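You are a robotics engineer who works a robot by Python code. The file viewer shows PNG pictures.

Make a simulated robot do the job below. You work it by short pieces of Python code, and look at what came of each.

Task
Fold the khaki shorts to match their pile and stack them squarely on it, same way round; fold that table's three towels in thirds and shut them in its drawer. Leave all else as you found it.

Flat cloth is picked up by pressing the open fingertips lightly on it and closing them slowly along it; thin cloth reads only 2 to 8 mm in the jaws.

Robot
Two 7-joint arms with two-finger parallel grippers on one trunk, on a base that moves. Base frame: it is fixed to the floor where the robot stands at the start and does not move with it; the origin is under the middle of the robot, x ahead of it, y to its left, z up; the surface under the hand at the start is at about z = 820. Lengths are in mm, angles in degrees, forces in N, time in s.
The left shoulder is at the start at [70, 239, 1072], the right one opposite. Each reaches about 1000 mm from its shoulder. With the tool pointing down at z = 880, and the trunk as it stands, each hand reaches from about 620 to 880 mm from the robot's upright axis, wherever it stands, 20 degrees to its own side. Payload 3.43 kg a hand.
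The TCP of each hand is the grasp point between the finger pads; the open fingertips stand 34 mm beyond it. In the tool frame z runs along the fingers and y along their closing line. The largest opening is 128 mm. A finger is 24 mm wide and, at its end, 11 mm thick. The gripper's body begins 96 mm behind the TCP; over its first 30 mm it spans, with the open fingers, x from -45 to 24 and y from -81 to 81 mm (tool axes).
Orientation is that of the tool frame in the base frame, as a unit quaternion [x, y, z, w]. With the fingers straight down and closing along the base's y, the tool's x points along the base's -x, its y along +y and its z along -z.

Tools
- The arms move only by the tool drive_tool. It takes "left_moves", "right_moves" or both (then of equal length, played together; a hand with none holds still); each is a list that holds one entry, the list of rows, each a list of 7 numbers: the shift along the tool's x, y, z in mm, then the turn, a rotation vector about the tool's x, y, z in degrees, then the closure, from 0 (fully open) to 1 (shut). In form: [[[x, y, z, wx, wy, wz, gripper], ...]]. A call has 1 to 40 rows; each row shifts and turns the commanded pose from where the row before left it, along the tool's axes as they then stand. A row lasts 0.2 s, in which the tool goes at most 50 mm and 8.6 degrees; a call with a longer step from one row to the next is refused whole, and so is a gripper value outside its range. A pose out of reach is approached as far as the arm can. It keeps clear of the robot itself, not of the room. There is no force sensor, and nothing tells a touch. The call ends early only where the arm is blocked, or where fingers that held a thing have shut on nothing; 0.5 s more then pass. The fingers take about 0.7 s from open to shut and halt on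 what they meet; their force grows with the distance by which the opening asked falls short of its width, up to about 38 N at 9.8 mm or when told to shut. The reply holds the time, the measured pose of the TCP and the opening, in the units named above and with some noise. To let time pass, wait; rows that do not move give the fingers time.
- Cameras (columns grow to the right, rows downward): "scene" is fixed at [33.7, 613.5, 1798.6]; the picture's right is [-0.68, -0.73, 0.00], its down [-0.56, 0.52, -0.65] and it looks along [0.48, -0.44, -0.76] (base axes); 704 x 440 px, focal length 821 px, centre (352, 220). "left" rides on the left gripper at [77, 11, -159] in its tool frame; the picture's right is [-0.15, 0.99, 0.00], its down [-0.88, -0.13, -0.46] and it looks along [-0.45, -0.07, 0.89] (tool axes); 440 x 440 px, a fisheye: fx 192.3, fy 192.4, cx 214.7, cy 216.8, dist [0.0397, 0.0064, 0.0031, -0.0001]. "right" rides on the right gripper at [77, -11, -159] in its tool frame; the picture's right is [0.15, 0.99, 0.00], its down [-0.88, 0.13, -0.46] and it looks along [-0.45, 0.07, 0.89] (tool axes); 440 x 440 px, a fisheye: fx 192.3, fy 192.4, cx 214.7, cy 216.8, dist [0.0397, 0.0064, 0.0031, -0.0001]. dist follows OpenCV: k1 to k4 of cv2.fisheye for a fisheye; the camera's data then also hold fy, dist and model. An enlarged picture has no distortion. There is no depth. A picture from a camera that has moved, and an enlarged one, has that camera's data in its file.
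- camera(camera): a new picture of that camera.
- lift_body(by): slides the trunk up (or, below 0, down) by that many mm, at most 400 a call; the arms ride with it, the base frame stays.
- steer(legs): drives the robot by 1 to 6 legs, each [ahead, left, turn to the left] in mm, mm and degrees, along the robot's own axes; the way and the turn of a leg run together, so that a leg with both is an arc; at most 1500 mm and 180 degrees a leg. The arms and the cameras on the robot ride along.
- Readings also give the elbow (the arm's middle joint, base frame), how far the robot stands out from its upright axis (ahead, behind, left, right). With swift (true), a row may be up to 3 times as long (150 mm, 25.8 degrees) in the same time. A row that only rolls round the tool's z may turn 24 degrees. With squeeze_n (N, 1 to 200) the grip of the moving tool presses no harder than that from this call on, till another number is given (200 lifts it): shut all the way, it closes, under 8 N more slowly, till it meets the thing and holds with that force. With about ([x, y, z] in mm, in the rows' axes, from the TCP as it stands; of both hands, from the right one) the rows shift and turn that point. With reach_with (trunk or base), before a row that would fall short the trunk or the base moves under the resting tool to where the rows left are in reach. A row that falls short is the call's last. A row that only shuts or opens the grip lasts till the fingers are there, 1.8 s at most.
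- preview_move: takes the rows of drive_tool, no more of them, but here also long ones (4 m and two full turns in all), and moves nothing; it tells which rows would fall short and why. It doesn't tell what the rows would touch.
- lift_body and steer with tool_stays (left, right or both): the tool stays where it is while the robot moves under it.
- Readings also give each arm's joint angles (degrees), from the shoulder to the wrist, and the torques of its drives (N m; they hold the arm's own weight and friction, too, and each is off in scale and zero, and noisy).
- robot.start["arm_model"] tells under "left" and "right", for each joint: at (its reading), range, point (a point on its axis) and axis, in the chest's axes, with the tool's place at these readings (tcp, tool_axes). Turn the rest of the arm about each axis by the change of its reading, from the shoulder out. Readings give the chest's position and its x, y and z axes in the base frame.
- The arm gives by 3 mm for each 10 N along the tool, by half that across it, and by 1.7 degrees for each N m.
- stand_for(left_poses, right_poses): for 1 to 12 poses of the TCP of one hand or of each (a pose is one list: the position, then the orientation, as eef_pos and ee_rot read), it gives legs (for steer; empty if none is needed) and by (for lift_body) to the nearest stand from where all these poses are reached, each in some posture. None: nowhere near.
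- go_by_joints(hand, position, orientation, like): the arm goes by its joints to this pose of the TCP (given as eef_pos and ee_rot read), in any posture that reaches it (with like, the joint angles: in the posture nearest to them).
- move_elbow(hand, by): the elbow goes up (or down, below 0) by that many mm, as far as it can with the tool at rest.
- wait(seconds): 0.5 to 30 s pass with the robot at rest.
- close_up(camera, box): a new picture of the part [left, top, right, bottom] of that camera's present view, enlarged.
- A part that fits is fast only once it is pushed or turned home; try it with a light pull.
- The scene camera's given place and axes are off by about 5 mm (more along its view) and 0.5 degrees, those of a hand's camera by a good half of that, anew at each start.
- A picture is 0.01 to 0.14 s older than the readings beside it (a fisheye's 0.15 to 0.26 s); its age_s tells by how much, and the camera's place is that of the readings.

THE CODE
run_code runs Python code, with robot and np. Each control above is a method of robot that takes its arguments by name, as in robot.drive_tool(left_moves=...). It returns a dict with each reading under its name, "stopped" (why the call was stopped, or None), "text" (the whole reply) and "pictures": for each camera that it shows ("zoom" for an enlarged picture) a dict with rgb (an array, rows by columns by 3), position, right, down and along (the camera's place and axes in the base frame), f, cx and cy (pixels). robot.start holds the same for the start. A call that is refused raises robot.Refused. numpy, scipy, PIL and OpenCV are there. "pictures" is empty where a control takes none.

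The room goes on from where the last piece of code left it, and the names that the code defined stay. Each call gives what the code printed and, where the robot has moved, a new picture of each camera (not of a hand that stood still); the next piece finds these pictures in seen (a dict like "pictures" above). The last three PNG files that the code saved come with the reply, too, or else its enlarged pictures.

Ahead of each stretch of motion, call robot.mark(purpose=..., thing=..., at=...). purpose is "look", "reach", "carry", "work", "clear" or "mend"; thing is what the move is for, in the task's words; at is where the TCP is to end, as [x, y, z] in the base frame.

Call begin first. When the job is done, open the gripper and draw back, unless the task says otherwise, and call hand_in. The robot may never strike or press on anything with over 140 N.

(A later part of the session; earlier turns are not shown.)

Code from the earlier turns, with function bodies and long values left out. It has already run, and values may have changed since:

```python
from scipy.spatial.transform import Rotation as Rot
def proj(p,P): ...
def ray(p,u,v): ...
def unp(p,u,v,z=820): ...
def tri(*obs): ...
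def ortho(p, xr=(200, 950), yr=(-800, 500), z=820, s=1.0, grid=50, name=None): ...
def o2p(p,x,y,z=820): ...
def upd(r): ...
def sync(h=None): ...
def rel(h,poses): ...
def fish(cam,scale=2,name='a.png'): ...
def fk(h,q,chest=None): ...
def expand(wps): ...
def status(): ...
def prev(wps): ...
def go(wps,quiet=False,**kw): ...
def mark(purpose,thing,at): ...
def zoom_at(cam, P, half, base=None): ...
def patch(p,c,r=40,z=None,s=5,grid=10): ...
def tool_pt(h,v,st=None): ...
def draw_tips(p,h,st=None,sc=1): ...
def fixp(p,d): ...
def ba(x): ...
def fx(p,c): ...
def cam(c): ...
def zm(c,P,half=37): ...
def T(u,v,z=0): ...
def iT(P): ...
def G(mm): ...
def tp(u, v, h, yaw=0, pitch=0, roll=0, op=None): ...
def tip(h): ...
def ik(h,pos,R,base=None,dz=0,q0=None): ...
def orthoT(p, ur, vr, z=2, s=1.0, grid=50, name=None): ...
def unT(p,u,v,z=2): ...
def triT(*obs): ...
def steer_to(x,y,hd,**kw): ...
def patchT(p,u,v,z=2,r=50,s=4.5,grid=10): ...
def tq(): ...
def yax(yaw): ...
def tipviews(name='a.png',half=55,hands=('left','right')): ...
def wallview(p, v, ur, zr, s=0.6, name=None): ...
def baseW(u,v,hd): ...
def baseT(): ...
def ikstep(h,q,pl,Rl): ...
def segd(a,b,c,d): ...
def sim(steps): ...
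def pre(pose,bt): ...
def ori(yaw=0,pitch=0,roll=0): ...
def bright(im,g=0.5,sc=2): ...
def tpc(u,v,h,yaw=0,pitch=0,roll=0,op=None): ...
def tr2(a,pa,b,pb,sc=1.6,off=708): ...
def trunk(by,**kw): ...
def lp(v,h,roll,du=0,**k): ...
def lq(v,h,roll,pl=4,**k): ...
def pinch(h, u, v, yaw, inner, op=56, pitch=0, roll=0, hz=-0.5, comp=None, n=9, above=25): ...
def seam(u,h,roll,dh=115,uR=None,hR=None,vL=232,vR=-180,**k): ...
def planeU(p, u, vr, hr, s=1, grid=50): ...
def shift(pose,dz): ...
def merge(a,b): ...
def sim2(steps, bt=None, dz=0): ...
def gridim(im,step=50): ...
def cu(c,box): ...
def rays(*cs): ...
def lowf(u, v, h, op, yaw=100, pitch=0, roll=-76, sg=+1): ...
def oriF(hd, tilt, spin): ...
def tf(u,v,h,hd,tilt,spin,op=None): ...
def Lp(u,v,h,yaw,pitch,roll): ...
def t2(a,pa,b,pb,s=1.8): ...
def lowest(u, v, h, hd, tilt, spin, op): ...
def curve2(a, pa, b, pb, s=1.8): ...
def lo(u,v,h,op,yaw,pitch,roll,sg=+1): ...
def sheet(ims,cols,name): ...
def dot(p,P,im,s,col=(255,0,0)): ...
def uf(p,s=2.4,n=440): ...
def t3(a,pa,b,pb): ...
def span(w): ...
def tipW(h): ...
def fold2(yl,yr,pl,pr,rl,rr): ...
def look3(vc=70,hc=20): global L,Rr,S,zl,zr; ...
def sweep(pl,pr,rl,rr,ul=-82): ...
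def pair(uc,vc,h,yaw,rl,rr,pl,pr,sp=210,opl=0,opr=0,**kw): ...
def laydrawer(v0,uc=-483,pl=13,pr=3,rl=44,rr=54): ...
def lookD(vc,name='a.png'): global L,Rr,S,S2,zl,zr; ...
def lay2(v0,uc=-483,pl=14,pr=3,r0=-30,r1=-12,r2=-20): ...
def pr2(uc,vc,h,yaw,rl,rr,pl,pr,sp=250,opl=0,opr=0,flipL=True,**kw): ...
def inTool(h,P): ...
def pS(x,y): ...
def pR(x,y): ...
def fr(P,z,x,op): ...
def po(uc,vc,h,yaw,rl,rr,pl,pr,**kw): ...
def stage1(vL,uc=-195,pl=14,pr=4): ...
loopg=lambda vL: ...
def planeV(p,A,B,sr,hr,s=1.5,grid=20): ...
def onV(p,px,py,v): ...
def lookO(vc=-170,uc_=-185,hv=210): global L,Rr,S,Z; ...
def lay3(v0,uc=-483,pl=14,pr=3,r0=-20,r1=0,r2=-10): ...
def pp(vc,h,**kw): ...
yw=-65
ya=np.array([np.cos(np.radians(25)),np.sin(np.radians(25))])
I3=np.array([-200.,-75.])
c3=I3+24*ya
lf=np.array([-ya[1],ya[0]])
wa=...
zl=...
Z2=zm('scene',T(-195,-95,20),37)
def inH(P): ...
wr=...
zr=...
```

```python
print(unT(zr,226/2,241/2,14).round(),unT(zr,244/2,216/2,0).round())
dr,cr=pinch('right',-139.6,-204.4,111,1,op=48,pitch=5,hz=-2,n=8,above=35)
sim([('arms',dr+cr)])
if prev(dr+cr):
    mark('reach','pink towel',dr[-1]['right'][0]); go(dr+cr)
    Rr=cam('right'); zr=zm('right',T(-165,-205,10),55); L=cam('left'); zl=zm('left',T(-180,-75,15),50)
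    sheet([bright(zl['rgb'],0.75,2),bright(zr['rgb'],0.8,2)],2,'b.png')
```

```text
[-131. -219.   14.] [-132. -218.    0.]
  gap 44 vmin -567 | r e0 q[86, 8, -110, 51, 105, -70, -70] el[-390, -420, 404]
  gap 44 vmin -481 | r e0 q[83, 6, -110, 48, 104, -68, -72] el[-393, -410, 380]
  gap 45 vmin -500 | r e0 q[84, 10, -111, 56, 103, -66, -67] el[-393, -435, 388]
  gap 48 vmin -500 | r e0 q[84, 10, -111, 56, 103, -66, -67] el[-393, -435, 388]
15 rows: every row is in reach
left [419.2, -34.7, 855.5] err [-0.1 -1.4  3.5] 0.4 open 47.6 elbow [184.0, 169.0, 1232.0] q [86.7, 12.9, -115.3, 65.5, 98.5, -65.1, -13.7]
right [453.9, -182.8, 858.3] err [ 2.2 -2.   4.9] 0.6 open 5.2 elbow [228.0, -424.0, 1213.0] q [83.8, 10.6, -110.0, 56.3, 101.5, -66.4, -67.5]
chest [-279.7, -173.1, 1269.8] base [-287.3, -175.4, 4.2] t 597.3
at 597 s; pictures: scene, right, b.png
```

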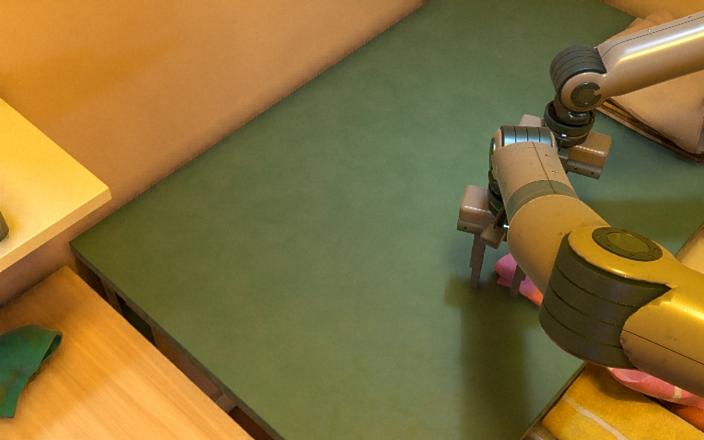

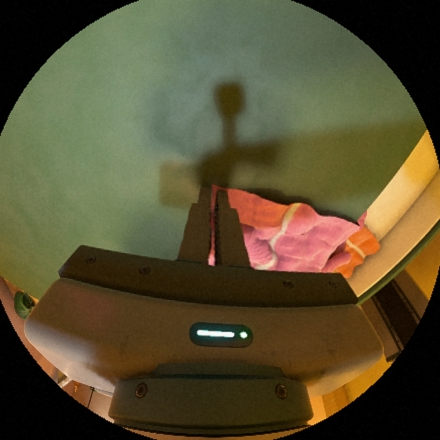

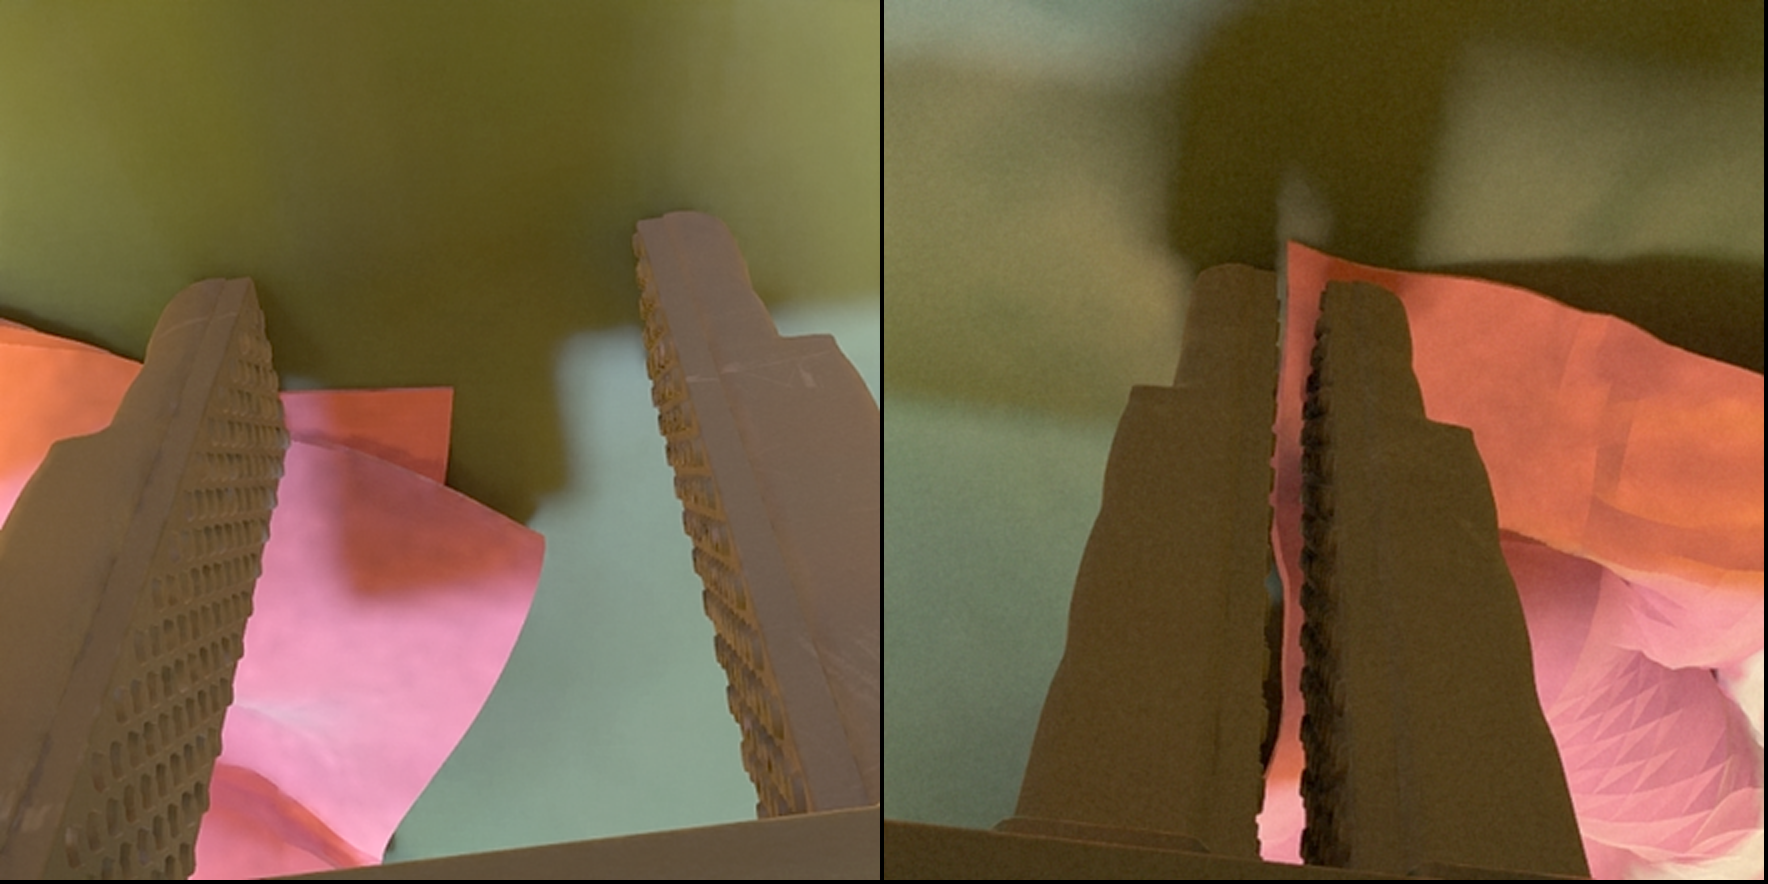

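```python
wu=[{'right':tp(-150,-235,30,111,5,0,0),'v':15}]
mark('work','pink towel',wu[-1]['right'][0]); go(wu)
Rr=cam('right'); zr=zm('right',T(-165,-205,10),65); L=cam('left'); zl=zm('left',T(-180,-75,15),50)
sheet([bright(zl['rgb'],0.75,2),bright(zr['rgb'],0.8,2)],2,'b.png')
```

```text
left [419.3, -34.8, 855.4] err [ 0.  -1.5  3.4] 0.4 open 47.6 elbow [183.0, 169.0, 1233.0] q [86.8, 12.9, -115.3, 65.6, 98.5, -65.1, -13.7]
right [461.3, -206.3, 885.2] err [-0.4 -2.8  0.3] 0.4 open 2.0 elbow [229.0, -443.0, 1233.0] q [86.4, 13.2, -110.1, 58.3, 103.1, -68.0, -68.8]
chest [-278.9, -173.3, 1270.2] base [-287.3, -175.4, 4.2] t 598.4
at 598 s; pictures: scene, right, b.png
```

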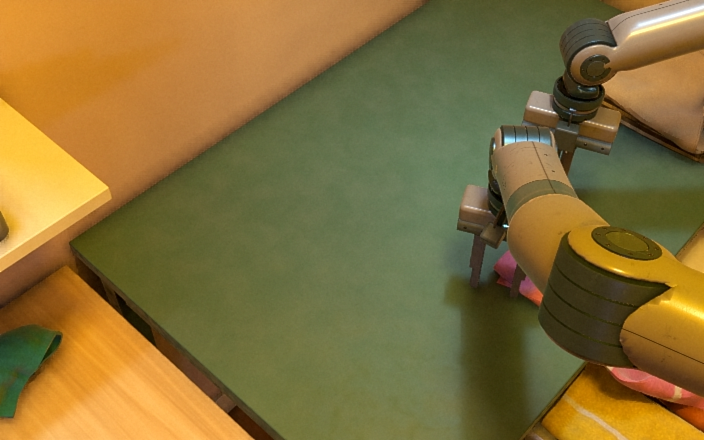

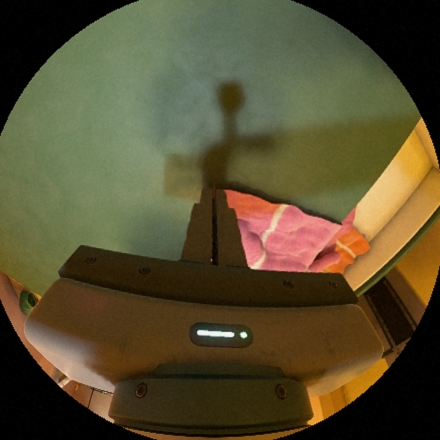

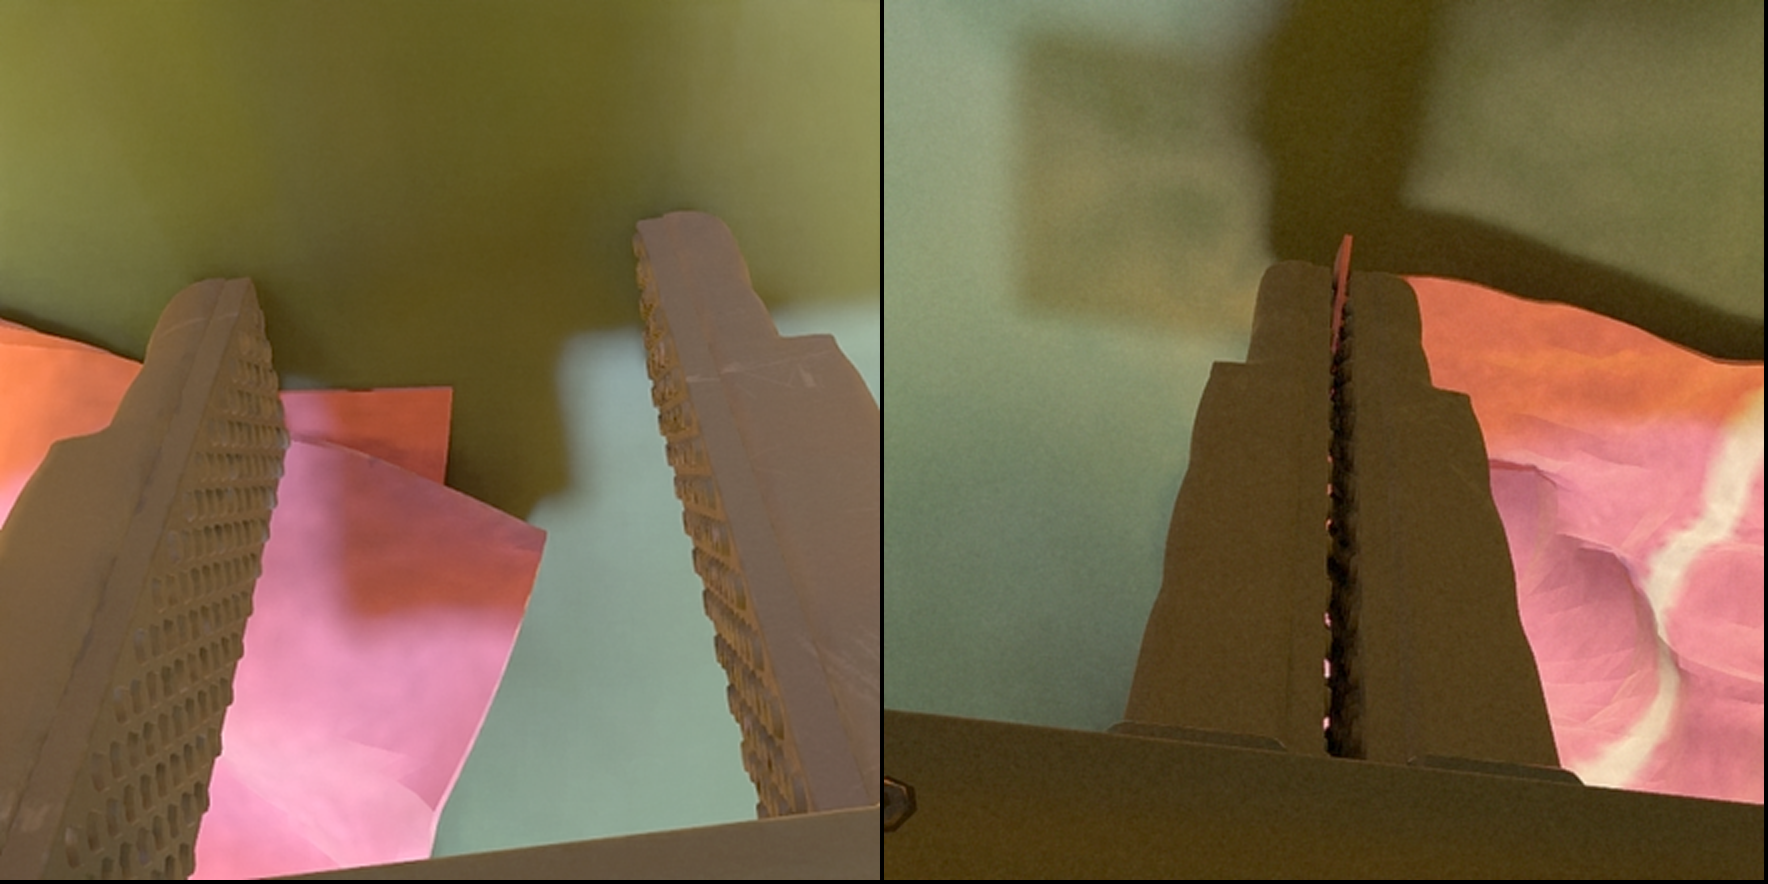

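```python
wu=[{'right':tp(-138,-290,36,108,3,0,0),'v':15}]
if prev(wu):
    mark('work','pink towel',wu[-1]['right'][0]); go(wu)
    Rr=cam('right'); zr=zm('right',T(-175,-205,10),75); L=cam('left'); zl=zm('left',T(-180,-85,15),60)
    sheet([bright(zl['rgb'],0.75,2),bright(zr['rgb'],0.8,2)],2,'b.png')
    Z2=zm('scene',T(-195,-95,20),37); sheet([bright(Z2['rgb'],0.7,2)],1,'c.png')
```

```text
4 rows: every row is in reach
left [419.4, -34.7, 853.3] err [ 0.1 -1.4  1.3] 0.2 open 47.3 elbow [184.0, 169.0, 1232.0] q [86.8, 13.0, -115.5, 66.0, 98.0, -64.7, -13.1]
right [476.9, -259.3, 890.3] err [-0.4 -2.9 -0.3] 0.2 open 2.0 elbow [227.0, -471.0, 1241.0] q [87.6, 16.9, -111.6, 58.5, 102.8, -68.6, -69.0]
chest [-278.2, -173.4, 1269.8] base [-287.3, -175.4, 4.2] t 600.3
at 600 s; pictures: scene, right, b.png, c.png
```

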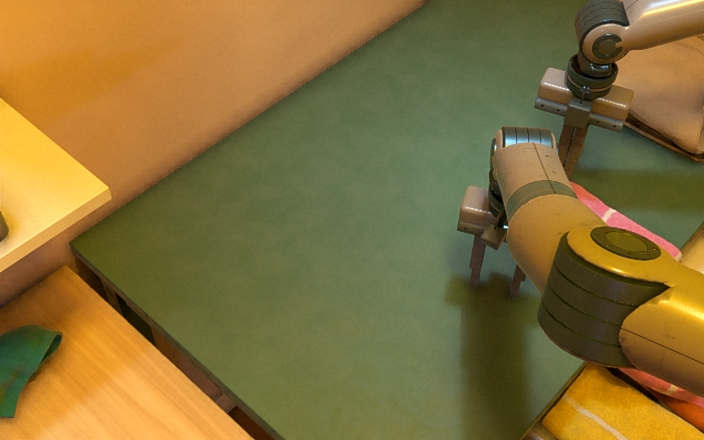

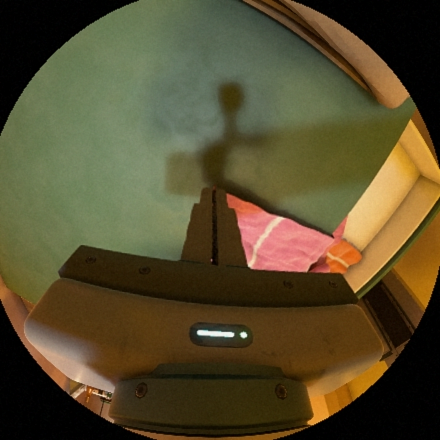

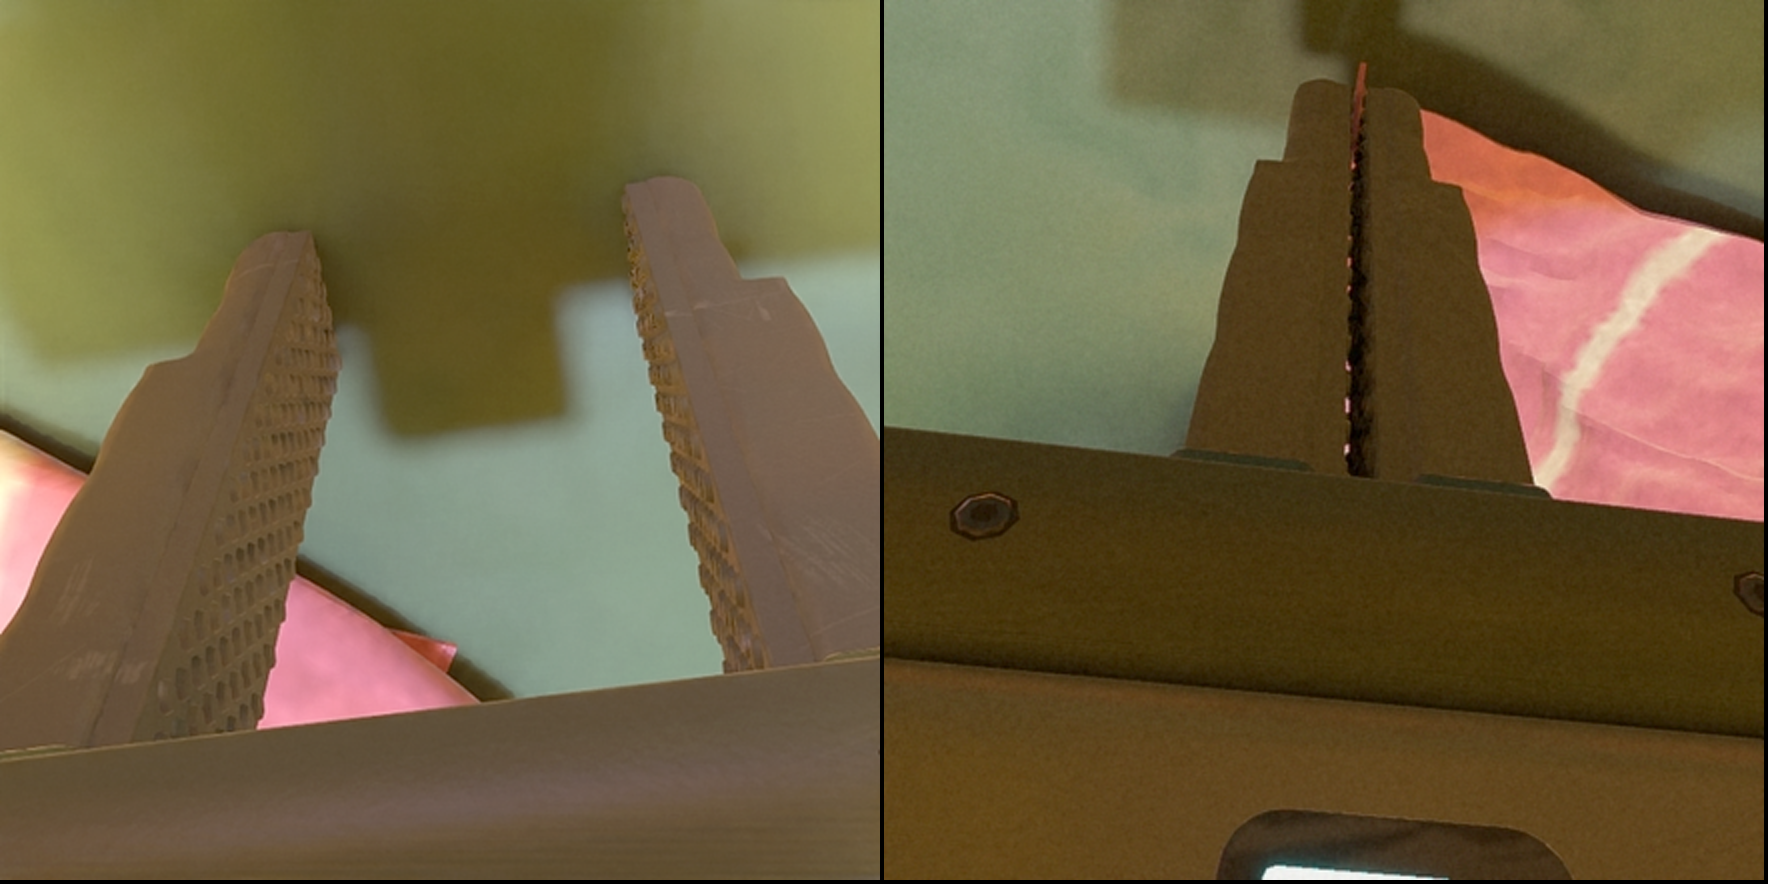

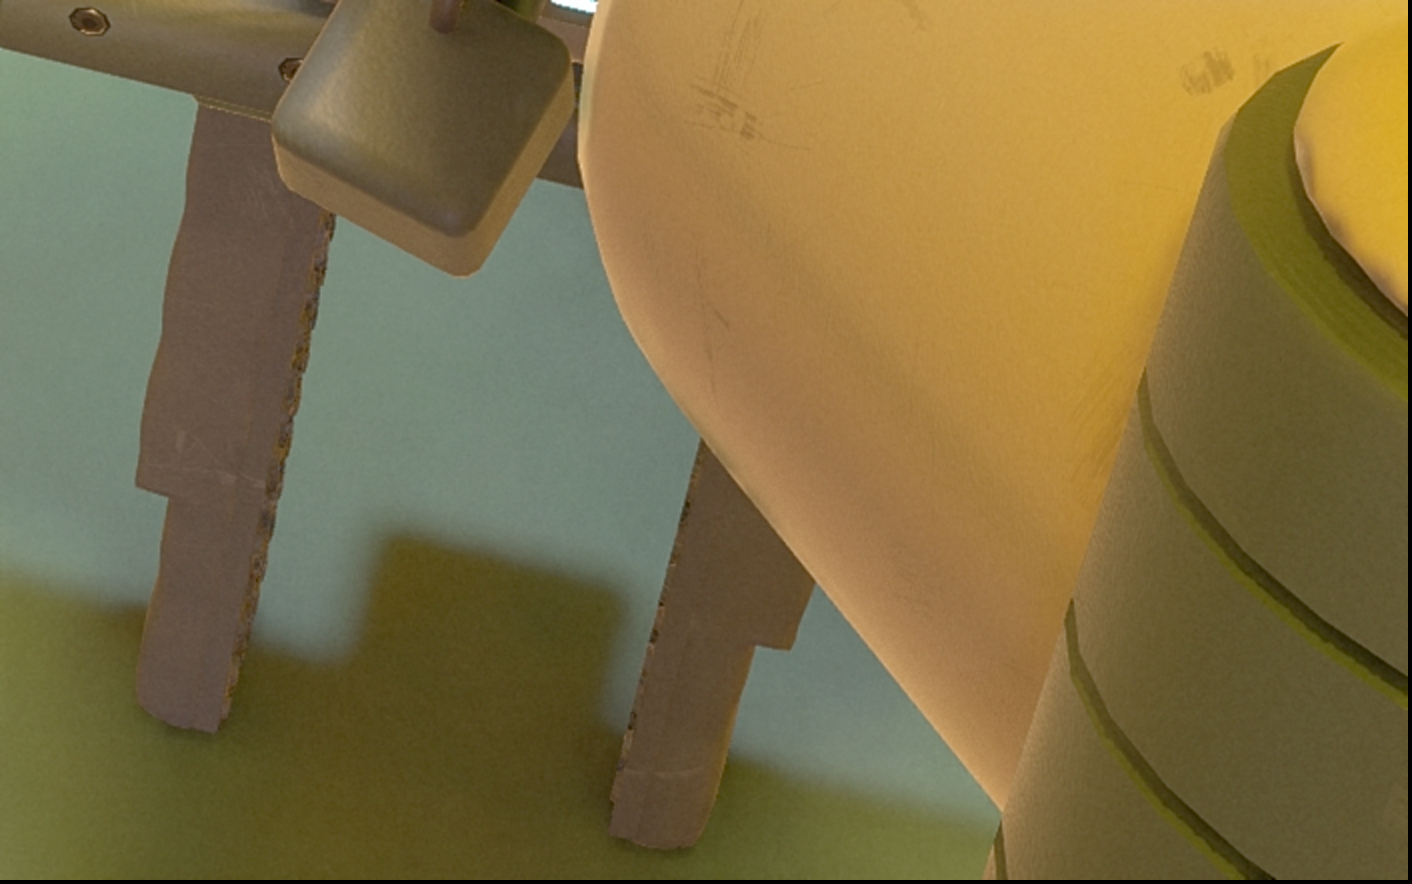

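```python
wl=[{'right':tp(-165,-285,160,120,3,0,0),'left':tp(-215,-20,60,-72,12,0,40)},{'right':tp(-205,-255,330,145,0,0,0),'left':tp(-250,0,150,-80,32,0,36)},{'right':tp(-200,-235,470,165,-6,0,0),'left':tp(-270,-20,240,-85,55,0,30)}]
sim([('arms',wl)])
if prev(wl):
    mark('work','pink towel',wl[-1]['right'][0]); go(wl); upd(robot.wait(seconds=0.6))
    Rr=cam('right'); L=cam('left'); Z=zm('scene',T(-220,-220,300),170)
    zl=zm('left',T(-230,-230,330),80); zr=zm('right',T(-220,-235,330),70)
    sheet([bright(zl['rgb'],0.75,2),bright(zr['rgb'],0.8,2)],2,'b.png'); sheet([bright(Z['rgb'],0.7,2)],1,'c.png')
```

```text
  gap 154 vmin -580 | l e0 q[92, 31, -113, 89, 96, -57, -17] el[-430, 279, 449] | r e0 q[98, 21, -109, 70, 106, -77, -74] el[-408, -516, 494]
  gap 219 vmin -582 | l e0 q[92, 48, -103, 100, 108, -51, -36] el[-502, 382, 452] | r e0 q[111, 20, -103, 76, 111, -90, -91] el[-429, -508, 589]
  gap 273 vmin -565 | l e0 q[85, 56, -89, 102, 130, -48, -57] el[-545, 421, 422] | r e0 q[120, 14, -98, 66, 111, -100, -114] el[-450, -468, 655]
11 rows: every row is in reach
left [318.3, 31.6, 1089.7] err [-1.5 -0.2  0.4] 0.1 open 30.4 elbow [11.0, 423.0, 1245.0] q [84.3, 55.3, -88.4, 102.0, 128.8, -48.1, -56.1]
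right [406.3, -207.0, 1325.0] err [-0.8 -3.  -0.1] 0.2 open 2.0 elbow [173.0, -464.0, 1481.0] q [120.5, 15.6, -97.8, 67.8, 111.1, -99.1, -113.1]
chest [-279.1, -172.0, 1270.1] base [-287.3, -175.4, 4.2] t 604.0
at 606 s; pictures: scene, right, left, b.png, c.png
```

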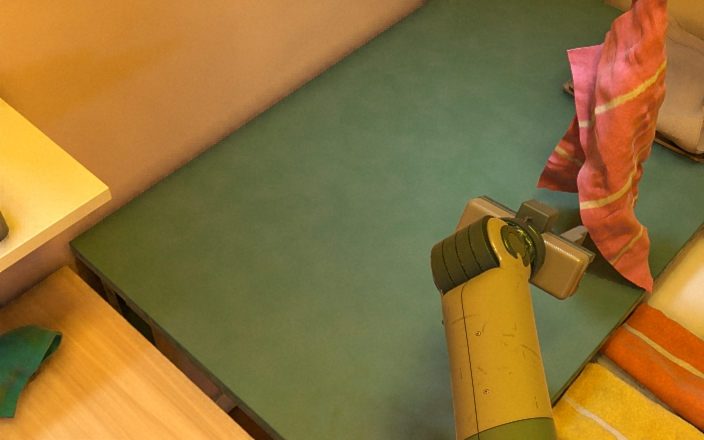

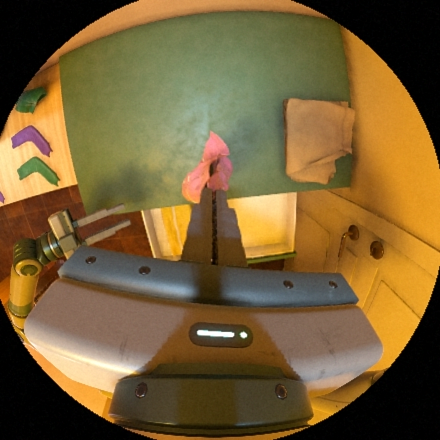

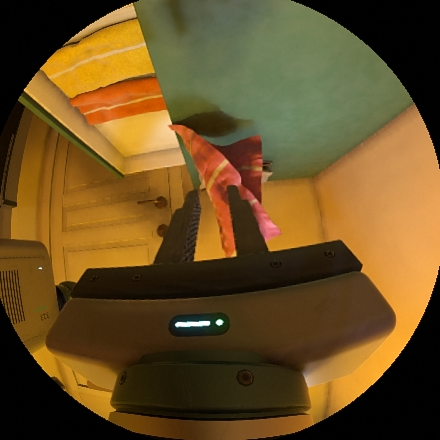

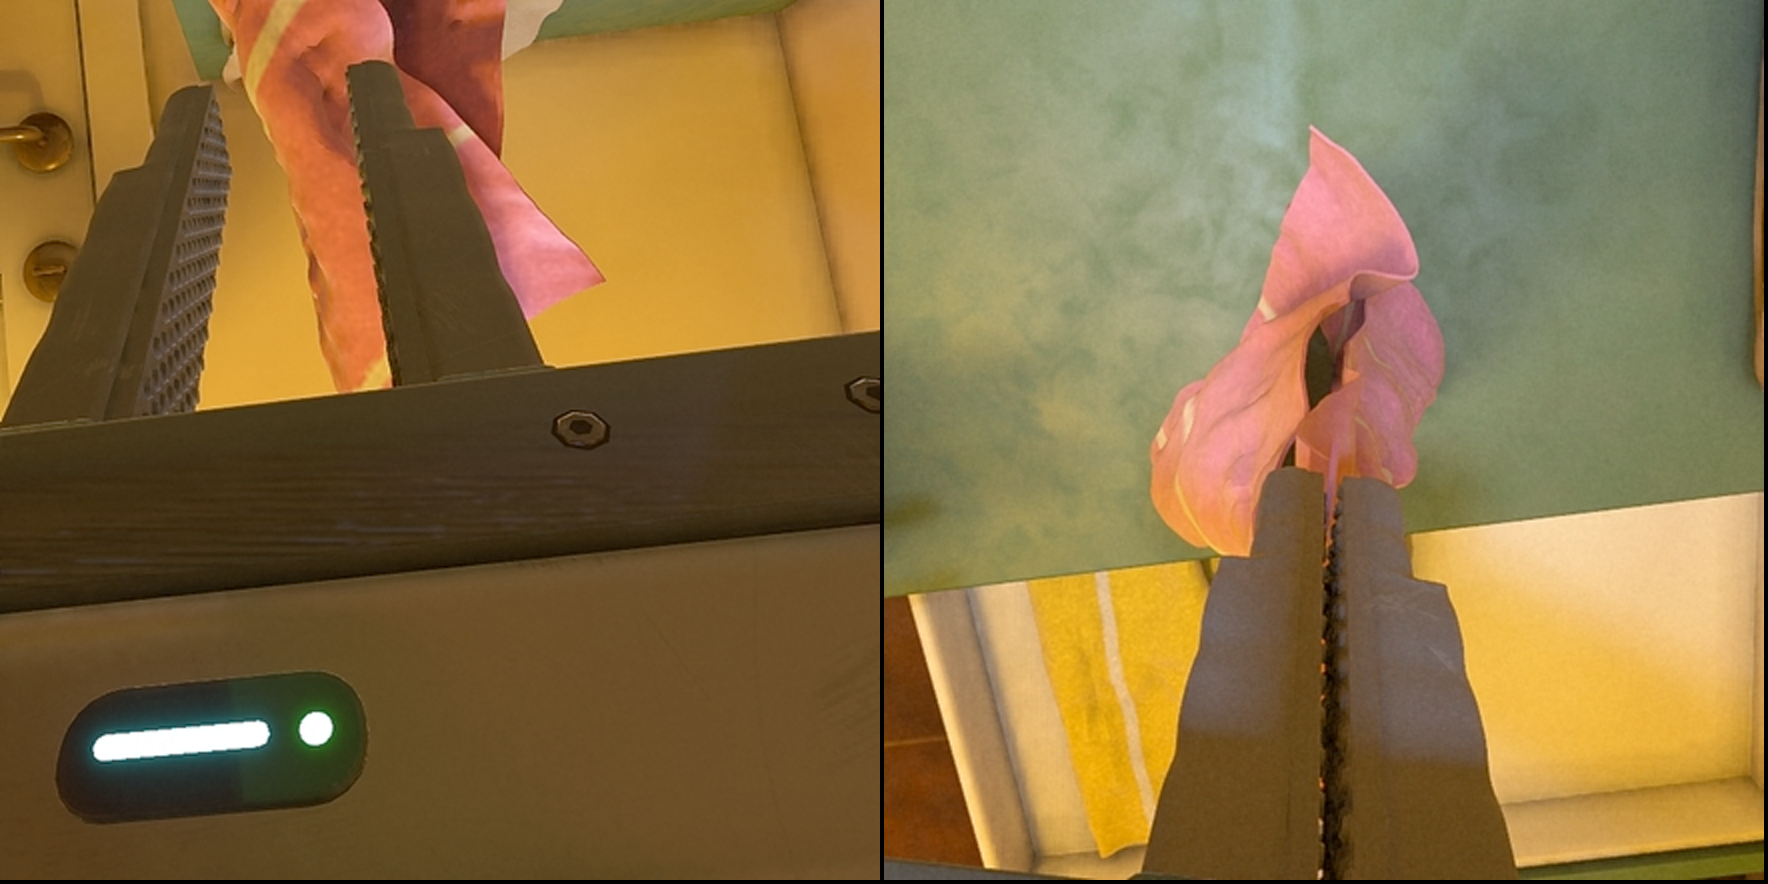

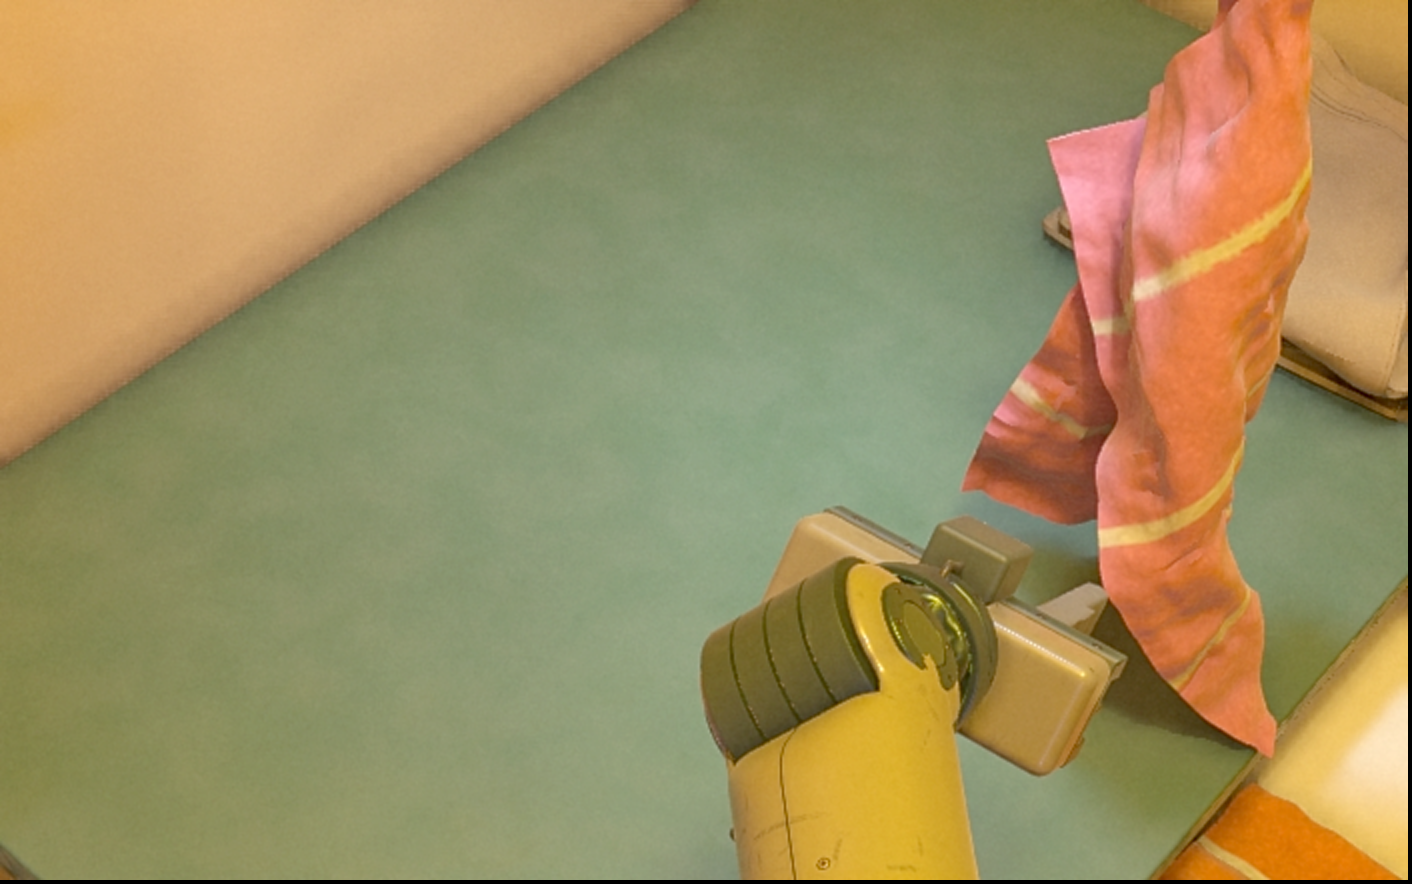

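```python
print('P3',t3(Z,(1048/2,142/2),zl,(605/2,281/2)),t3(Z,(1048/2,142/2),zr,(428/2,125/2)),t3(zl,(605/2,281/2),zr,(428/2,125/2)))
print('short',curve2(Z,[(1070,135),(1100,127),(1135,118)],zr,[(428,125),(465,155),(500,200),(525,240),(535,270)],s=2))
print('side',curve2(Z,[(1060,180),(1072,230),(1083,285),(1093,325)],zl,[(605,281),(575,245),(535,200),(495,160),(463,128),(430,90)],s=2))
print('P2',unT(Z,962/2,490/2,100).round(),'P1',unT(Z,1272/2,756/2,0).round())
print('pleat tip',t3(Z,(1152/2,88/2),zr,(425/2,325/2)))
print(tip('right'))
```

```text
P3 ([-122.0, -237.0, 296.0], 2.4) ([-118.0, -244.0, 291.0], 1.4) ([-120.0, -245.0, 296.0], 1.1)
short [([-124.0, -250.0, 296.0], 0.0), ([-135.0, -259.0, 302.0], 0.0), ([-149.0, -267.0, 310.0], 0.1)]
side [([-134.0, -229.0, 284.0], 0.0), ([-150.0, -225.0, 262.0], 0.1), ([-168.0, -215.0, 242.0], 0.1), ([-182.0, -209.0, 227.0], 0.0)]
P2 [-147. -178.  100.] P1 [-354. -216.   -0.]
pleat tip ([-170.0, -235.0, 356.0], 4.0)
[-201.  -237.7  471.3]
at 606 s; pictures: none, as the robot has not moved
```

```python
def rz(a,v): return Rot.from_euler('z',a,degrees=True).apply(v)
un=lambda v: np.array(v,float)/np.linalg.norm(v)
sh=un([-29,-25,15]); sd=un([-30,17,-33]); da=52
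P3=np.array([-262,-235,0])+rz(da,np.array([-120+201,-242+238,0]))+[0,0,300]
sh2,sd2=rz(da,sh),rz(da,sd); n2=np.cross(sh2,sd2); print(P3,sh2,sd2,n2)
d=un([-0.2,-0.74,-0.64]); yv=un(n2-(n2@d)*d); xv=np.cross(yv,d); xv*=np.sign(xv@-sh2); print(d@sd2,d@sh2,d@n2,xv)
G3=P3+24*sd2+16*sh2
wl=[{'right':tp(-262,-235,475,165+da,-4,0,0),'left':fr(G3-110*d,d,xv,36),'v':30}]
sim([('arms',wl+[{'left':fr(G3,d,xv,36)}])]); prev(wl)
```

```text
[-208.97937748 -173.63377486  300.        ] [ 0.04489316 -0.93001465  0.36477029] [-0.66765339 -0.27602178 -0.69141227] [ 0.74370808 -0.21250044 -0.63331892]
0.7813853539540584 0.44640462761699307 0.4144134075242568 [-0.36617639  0.66336277 -0.65258309]
  gap 149 vmin -579 | l e0 q[97, 30, -90, 68, 141, -76, -38] el[-430, 270, 497] | r e0 q[118, 21, -89, 79, 113, -102, -156] el[-456, -514, 642]
  gap 103 vmin -579 | l e0 q[93, 25, -93, 74, 138, -64, -35] el[-414, 240, 465]
7 rows: every row is in reach
at 607 s; pictures: scene
```

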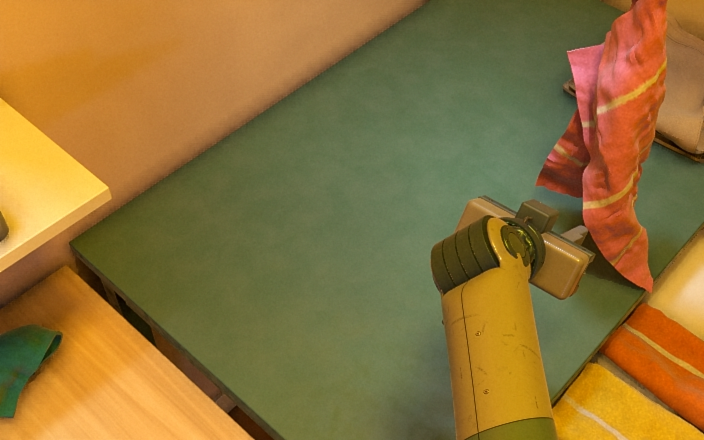

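```python
da=61
P3=np.array([-262,-235,0])+rz(da,np.array([-120+201,-242+238,0]))+[0,0,300]
sh2,sd2=rz(da,sh),rz(da,sd); n2=np.cross(sh2,sd2)
yv=un(n2-(n2@d)*d); xv=np.cross(yv,d); xv*=np.sign(xv@-sh2); print(d@sd2,d@sh2,d@n2,xv)
G3=P3+24*sd2+16*sh2
wl=[{'right':tp(-262,-235,475,165+da,-4,0,0),'left':fr(G3-100*d,d,xv,36),'v':30}]
if prev(wl):
    mark('reach','pink towel',wl[-1]['left'][0]); go(wl); upd(robot.wait(seconds=0.8))
    Rr=cam('right'); L=cam('left'); Z=zm('scene',T(-250,-200,300),110)
    zl=zm('left',T(*P3),60); zr=zm('right',T(*P3),60)
    sheet([bright(zl['rgb'],0.75,2),bright(zr['rgb'],0.8,2)],2,'b.png'); sheet([bright(Z['rgb'],0.7,2)],1,'c.png')
```

```text
0.8459698167224214 0.40368813902287715 0.3214371487618524 [-0.43246075  0.65384206 -0.6208609 ]
8 rows: every row is in reach
left [394.5, -61.5, 1195.1] err [-0.9 -0.7 -0. ] 0.2 open 36.5 elbow [134.0, 289.0, 1321.0] q [97.7, 30.7, -91.5, 71.3, 141.7, -73.6, -33.7]
right [346.8, -214.8, 1329.8] err [-0.5 -3.6  0. ] 0.3 open 2.0 elbow [174.0, -509.0, 1462.0] q [117.6, 21.9, -87.7, 80.0, 112.7, -102.3, -164.2]
chest [-278.5, -172.7, 1270.1] base [-287.3, -175.5, 4.2] t 610.1
at 612 s; pictures: scene, right, left, b.png, c.png
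```

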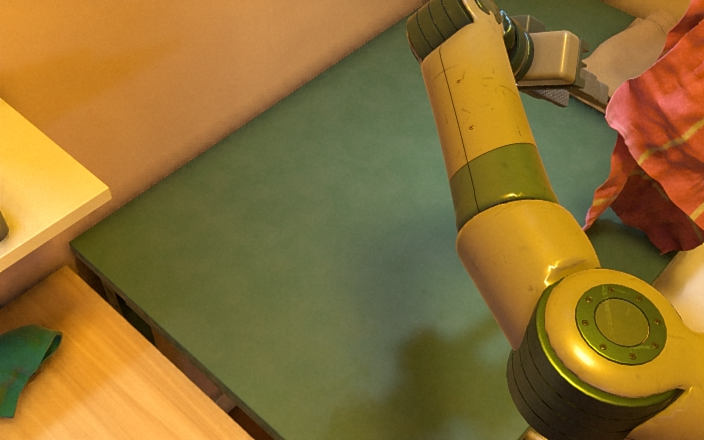

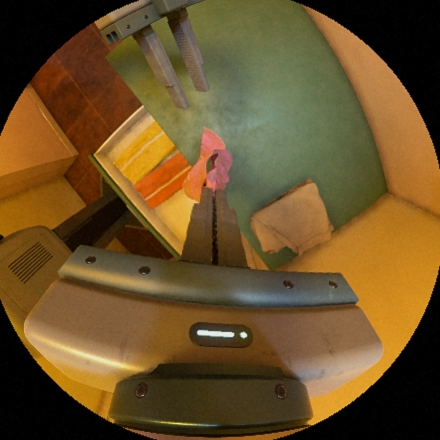

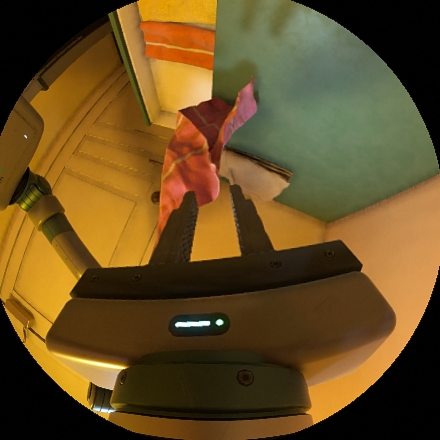

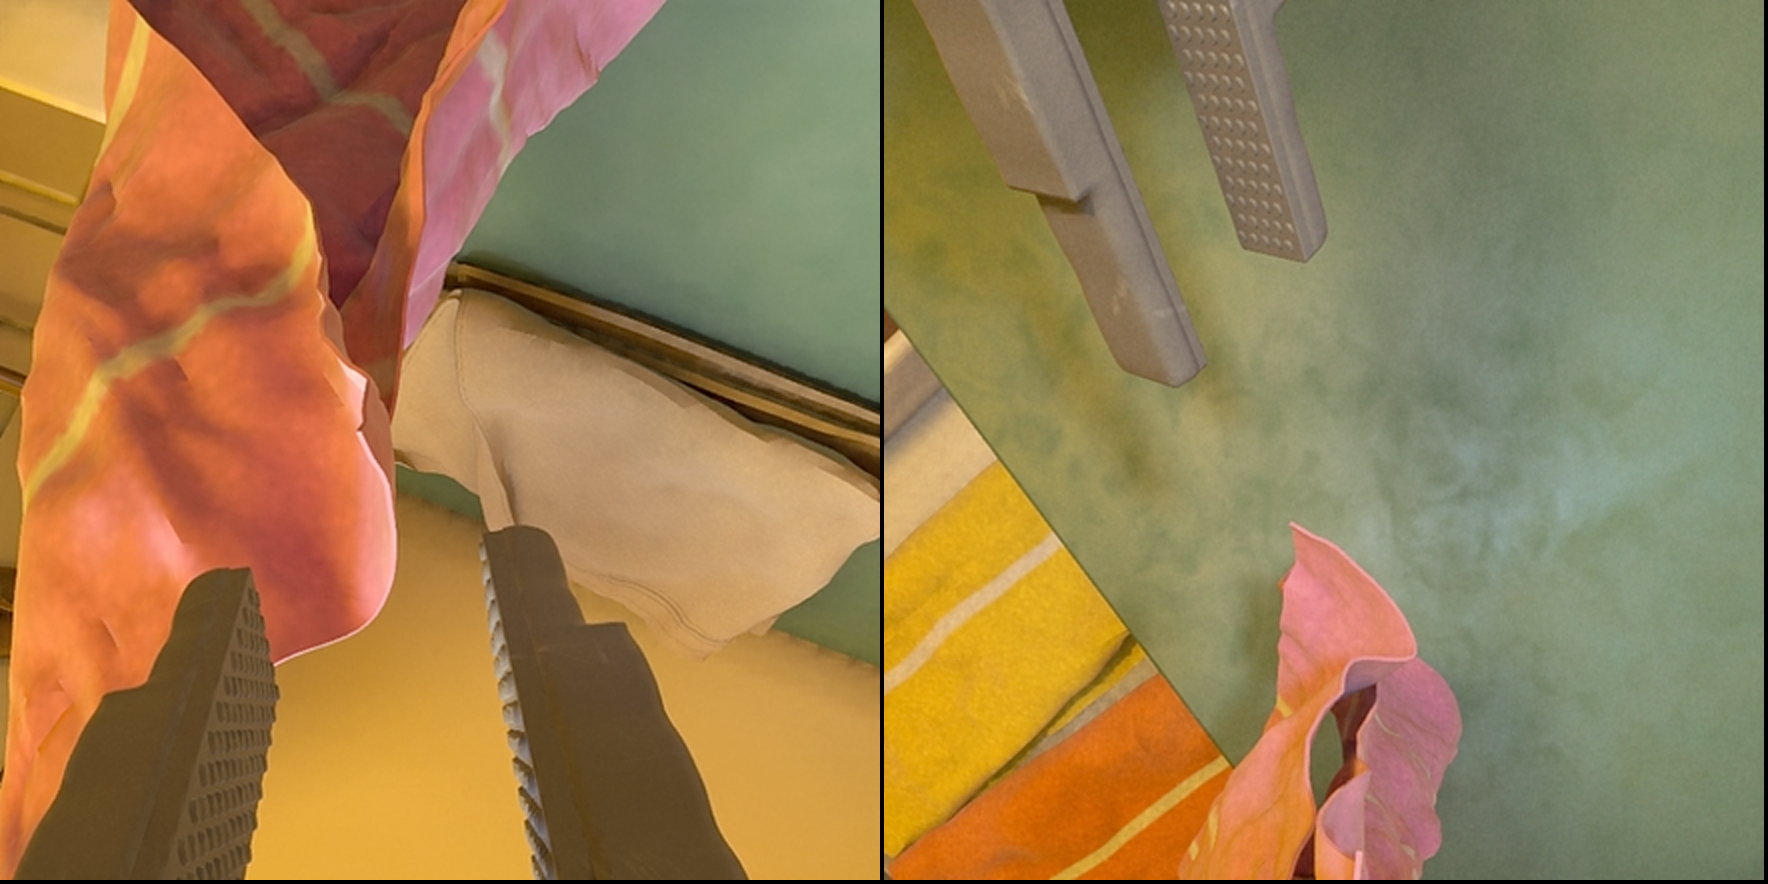

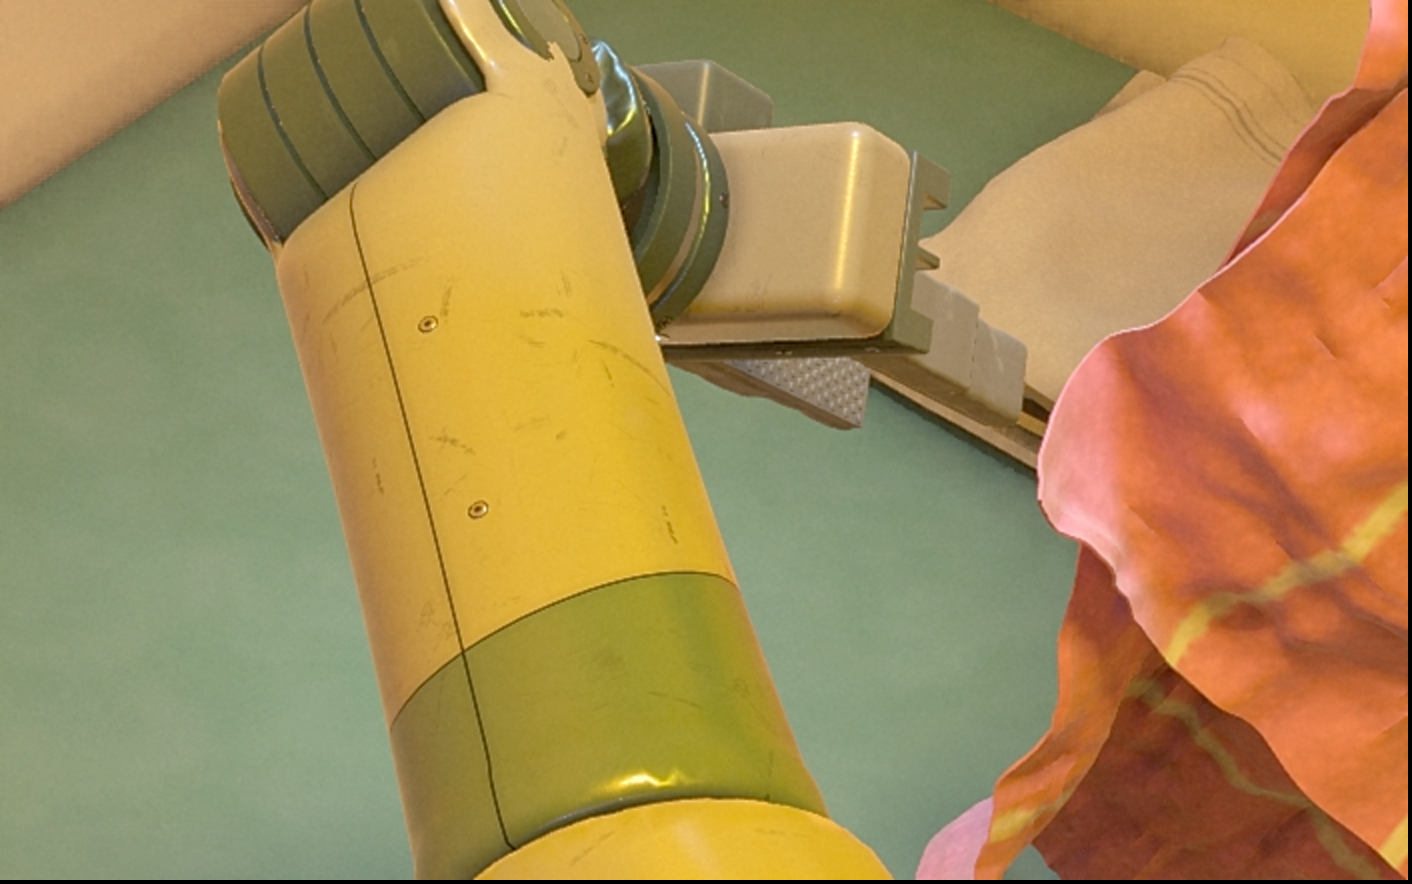

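```python
print('P3',t3(zl,(357/2,430/2),zr,(408/2,523/2)),t3(Z,(1057/2,531/2),zr,(408/2,523/2)))
print('short',curve2(zr,[(440,542),(470,570),(500,605),(525,640)],zl,[(357,430),(372,452),(388,485),(397,530),(393,580),(375,618),(330,642),(275,665)],s=2))
print('short',curve2(zr,[(440,542),(470,570),(500,605),(525,640)],Z,[(1057,531),(1040,503),(1039,460),(1050,410),(1080,362),(1110,335),(1150,325)],s=2))
print('side',curve2(zr,[(411,560),(400,582),(396,640),(396,690)],Z,[(1057,531),(1090,545),(1115,575),(1130,610),(1170,660),(1210,695)],s=2))
print('side',curve2(zl,[(362,405),(365,378),(345,360),(330,300)],Z,[(1057,531),(1090,545),(1115,575),(1130,610),(1170,660),(1210,695)],s=2))
print(tip('left'),G3,P3)
```

```text
P3 ([-232.0, -161.0, 301.0], 2.5) ([-237.0, -162.0, 284.0], 7.4)
short [([-225.0, -173.0, 343.0], 0.0), ([-222.0, -184.0, 307.0], 0.0), ([-221.0, -197.0, 310.0], 0.0), ([-220.0, -210.0, 310.0], 0.2)]
short [([-226.0, -172.0, 317.0], 1.2), ([-223.0, -184.0, 308.0], 0.6), ([-220.0, -198.0, 275.0], 0.0), ([-220.0, -210.0, 312.0], 0.0)]
side [([-239.0, -170.0, 278.0], 3.1), ([-244.0, -172.0, 277.0], 0.0), ([-257.0, -186.0, 261.0], 0.0), ([-270.0, -201.0, 232.0], 0.1)]
side [([-241.0, -170.0, 285.0], 5.1), ([-241.0, -172.0, 280.0], 2.3), ([-244.0, -165.0, 284.0], 0.1), ([-259.0, -190.0, 256.0], 0.0)]
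[-211.9 -116.4  353. ] [-230.98481295 -189.7293307   289.24243021] [-219.23194193 -166.0950422   300.        ]
at 612 s; pictures: none, as the robot has not moved
```

```python
P3=np.array([-232,-161,298.]); sh2=un([0.25,-0.94,0.24]); sd2=un([-0.48,-0.48,-0.73]); n2=un(np.cross(sh2,sd2))
d=un([-0.2,-0.70,-0.68]); yv=un(n2-(n2@d)*d); xv=np.cross(yv,d); xv*=np.sign(xv@-sh2); print(d@sd2,d@sh2,d@n2,xv)
G3=P3+24*sd2+15*sh2
wl=[{'left':fr(G3-50*d,d,xv,32),'v':25},{'left':fr(G3,d,xv,32),'v':17}]
if prev(wl):
    mark('reach','pink towel',wl[-1]['left'][0]); go(wl)
    Rr=cam('right'); L=cam('left')
    zl=zm('left',T(*G3),45); zr=zm('right',T(*G3),35)
    sheet([bright(zl['rgb'],0.75,2),bright(zr['rgb'],0.8,2)],2,'b.png')
```

```text
0.9348977381595892 0.4456761960871827 0.1842180057662651 [-0.46135721  0.68249608 -0.5668762 ]
6 rows: every row is in reach
left [371.0, -135.2, 1127.7] err [-1.2 -0.1  0.5] 0.2 open 33.3 elbow [150.0, 261.0, 1304.0] q [95.5, 26.5, -96.0, 79.1, 137.0, -62.2, -26.2]
right [346.6, -214.9, 1329.9] err [-0.7 -3.7  0.1] 0.3 open 2.0 elbow [174.0, -509.0, 1461.0] q [117.7, 21.9, -87.7, 79.8, 112.7, -102.4, -164.2]
chest [-278.7, -172.9, 1269.2] base [-287.3, -175.4, 4.2] t 614.8
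at 615 s; pictures: scene, left, b.png
```

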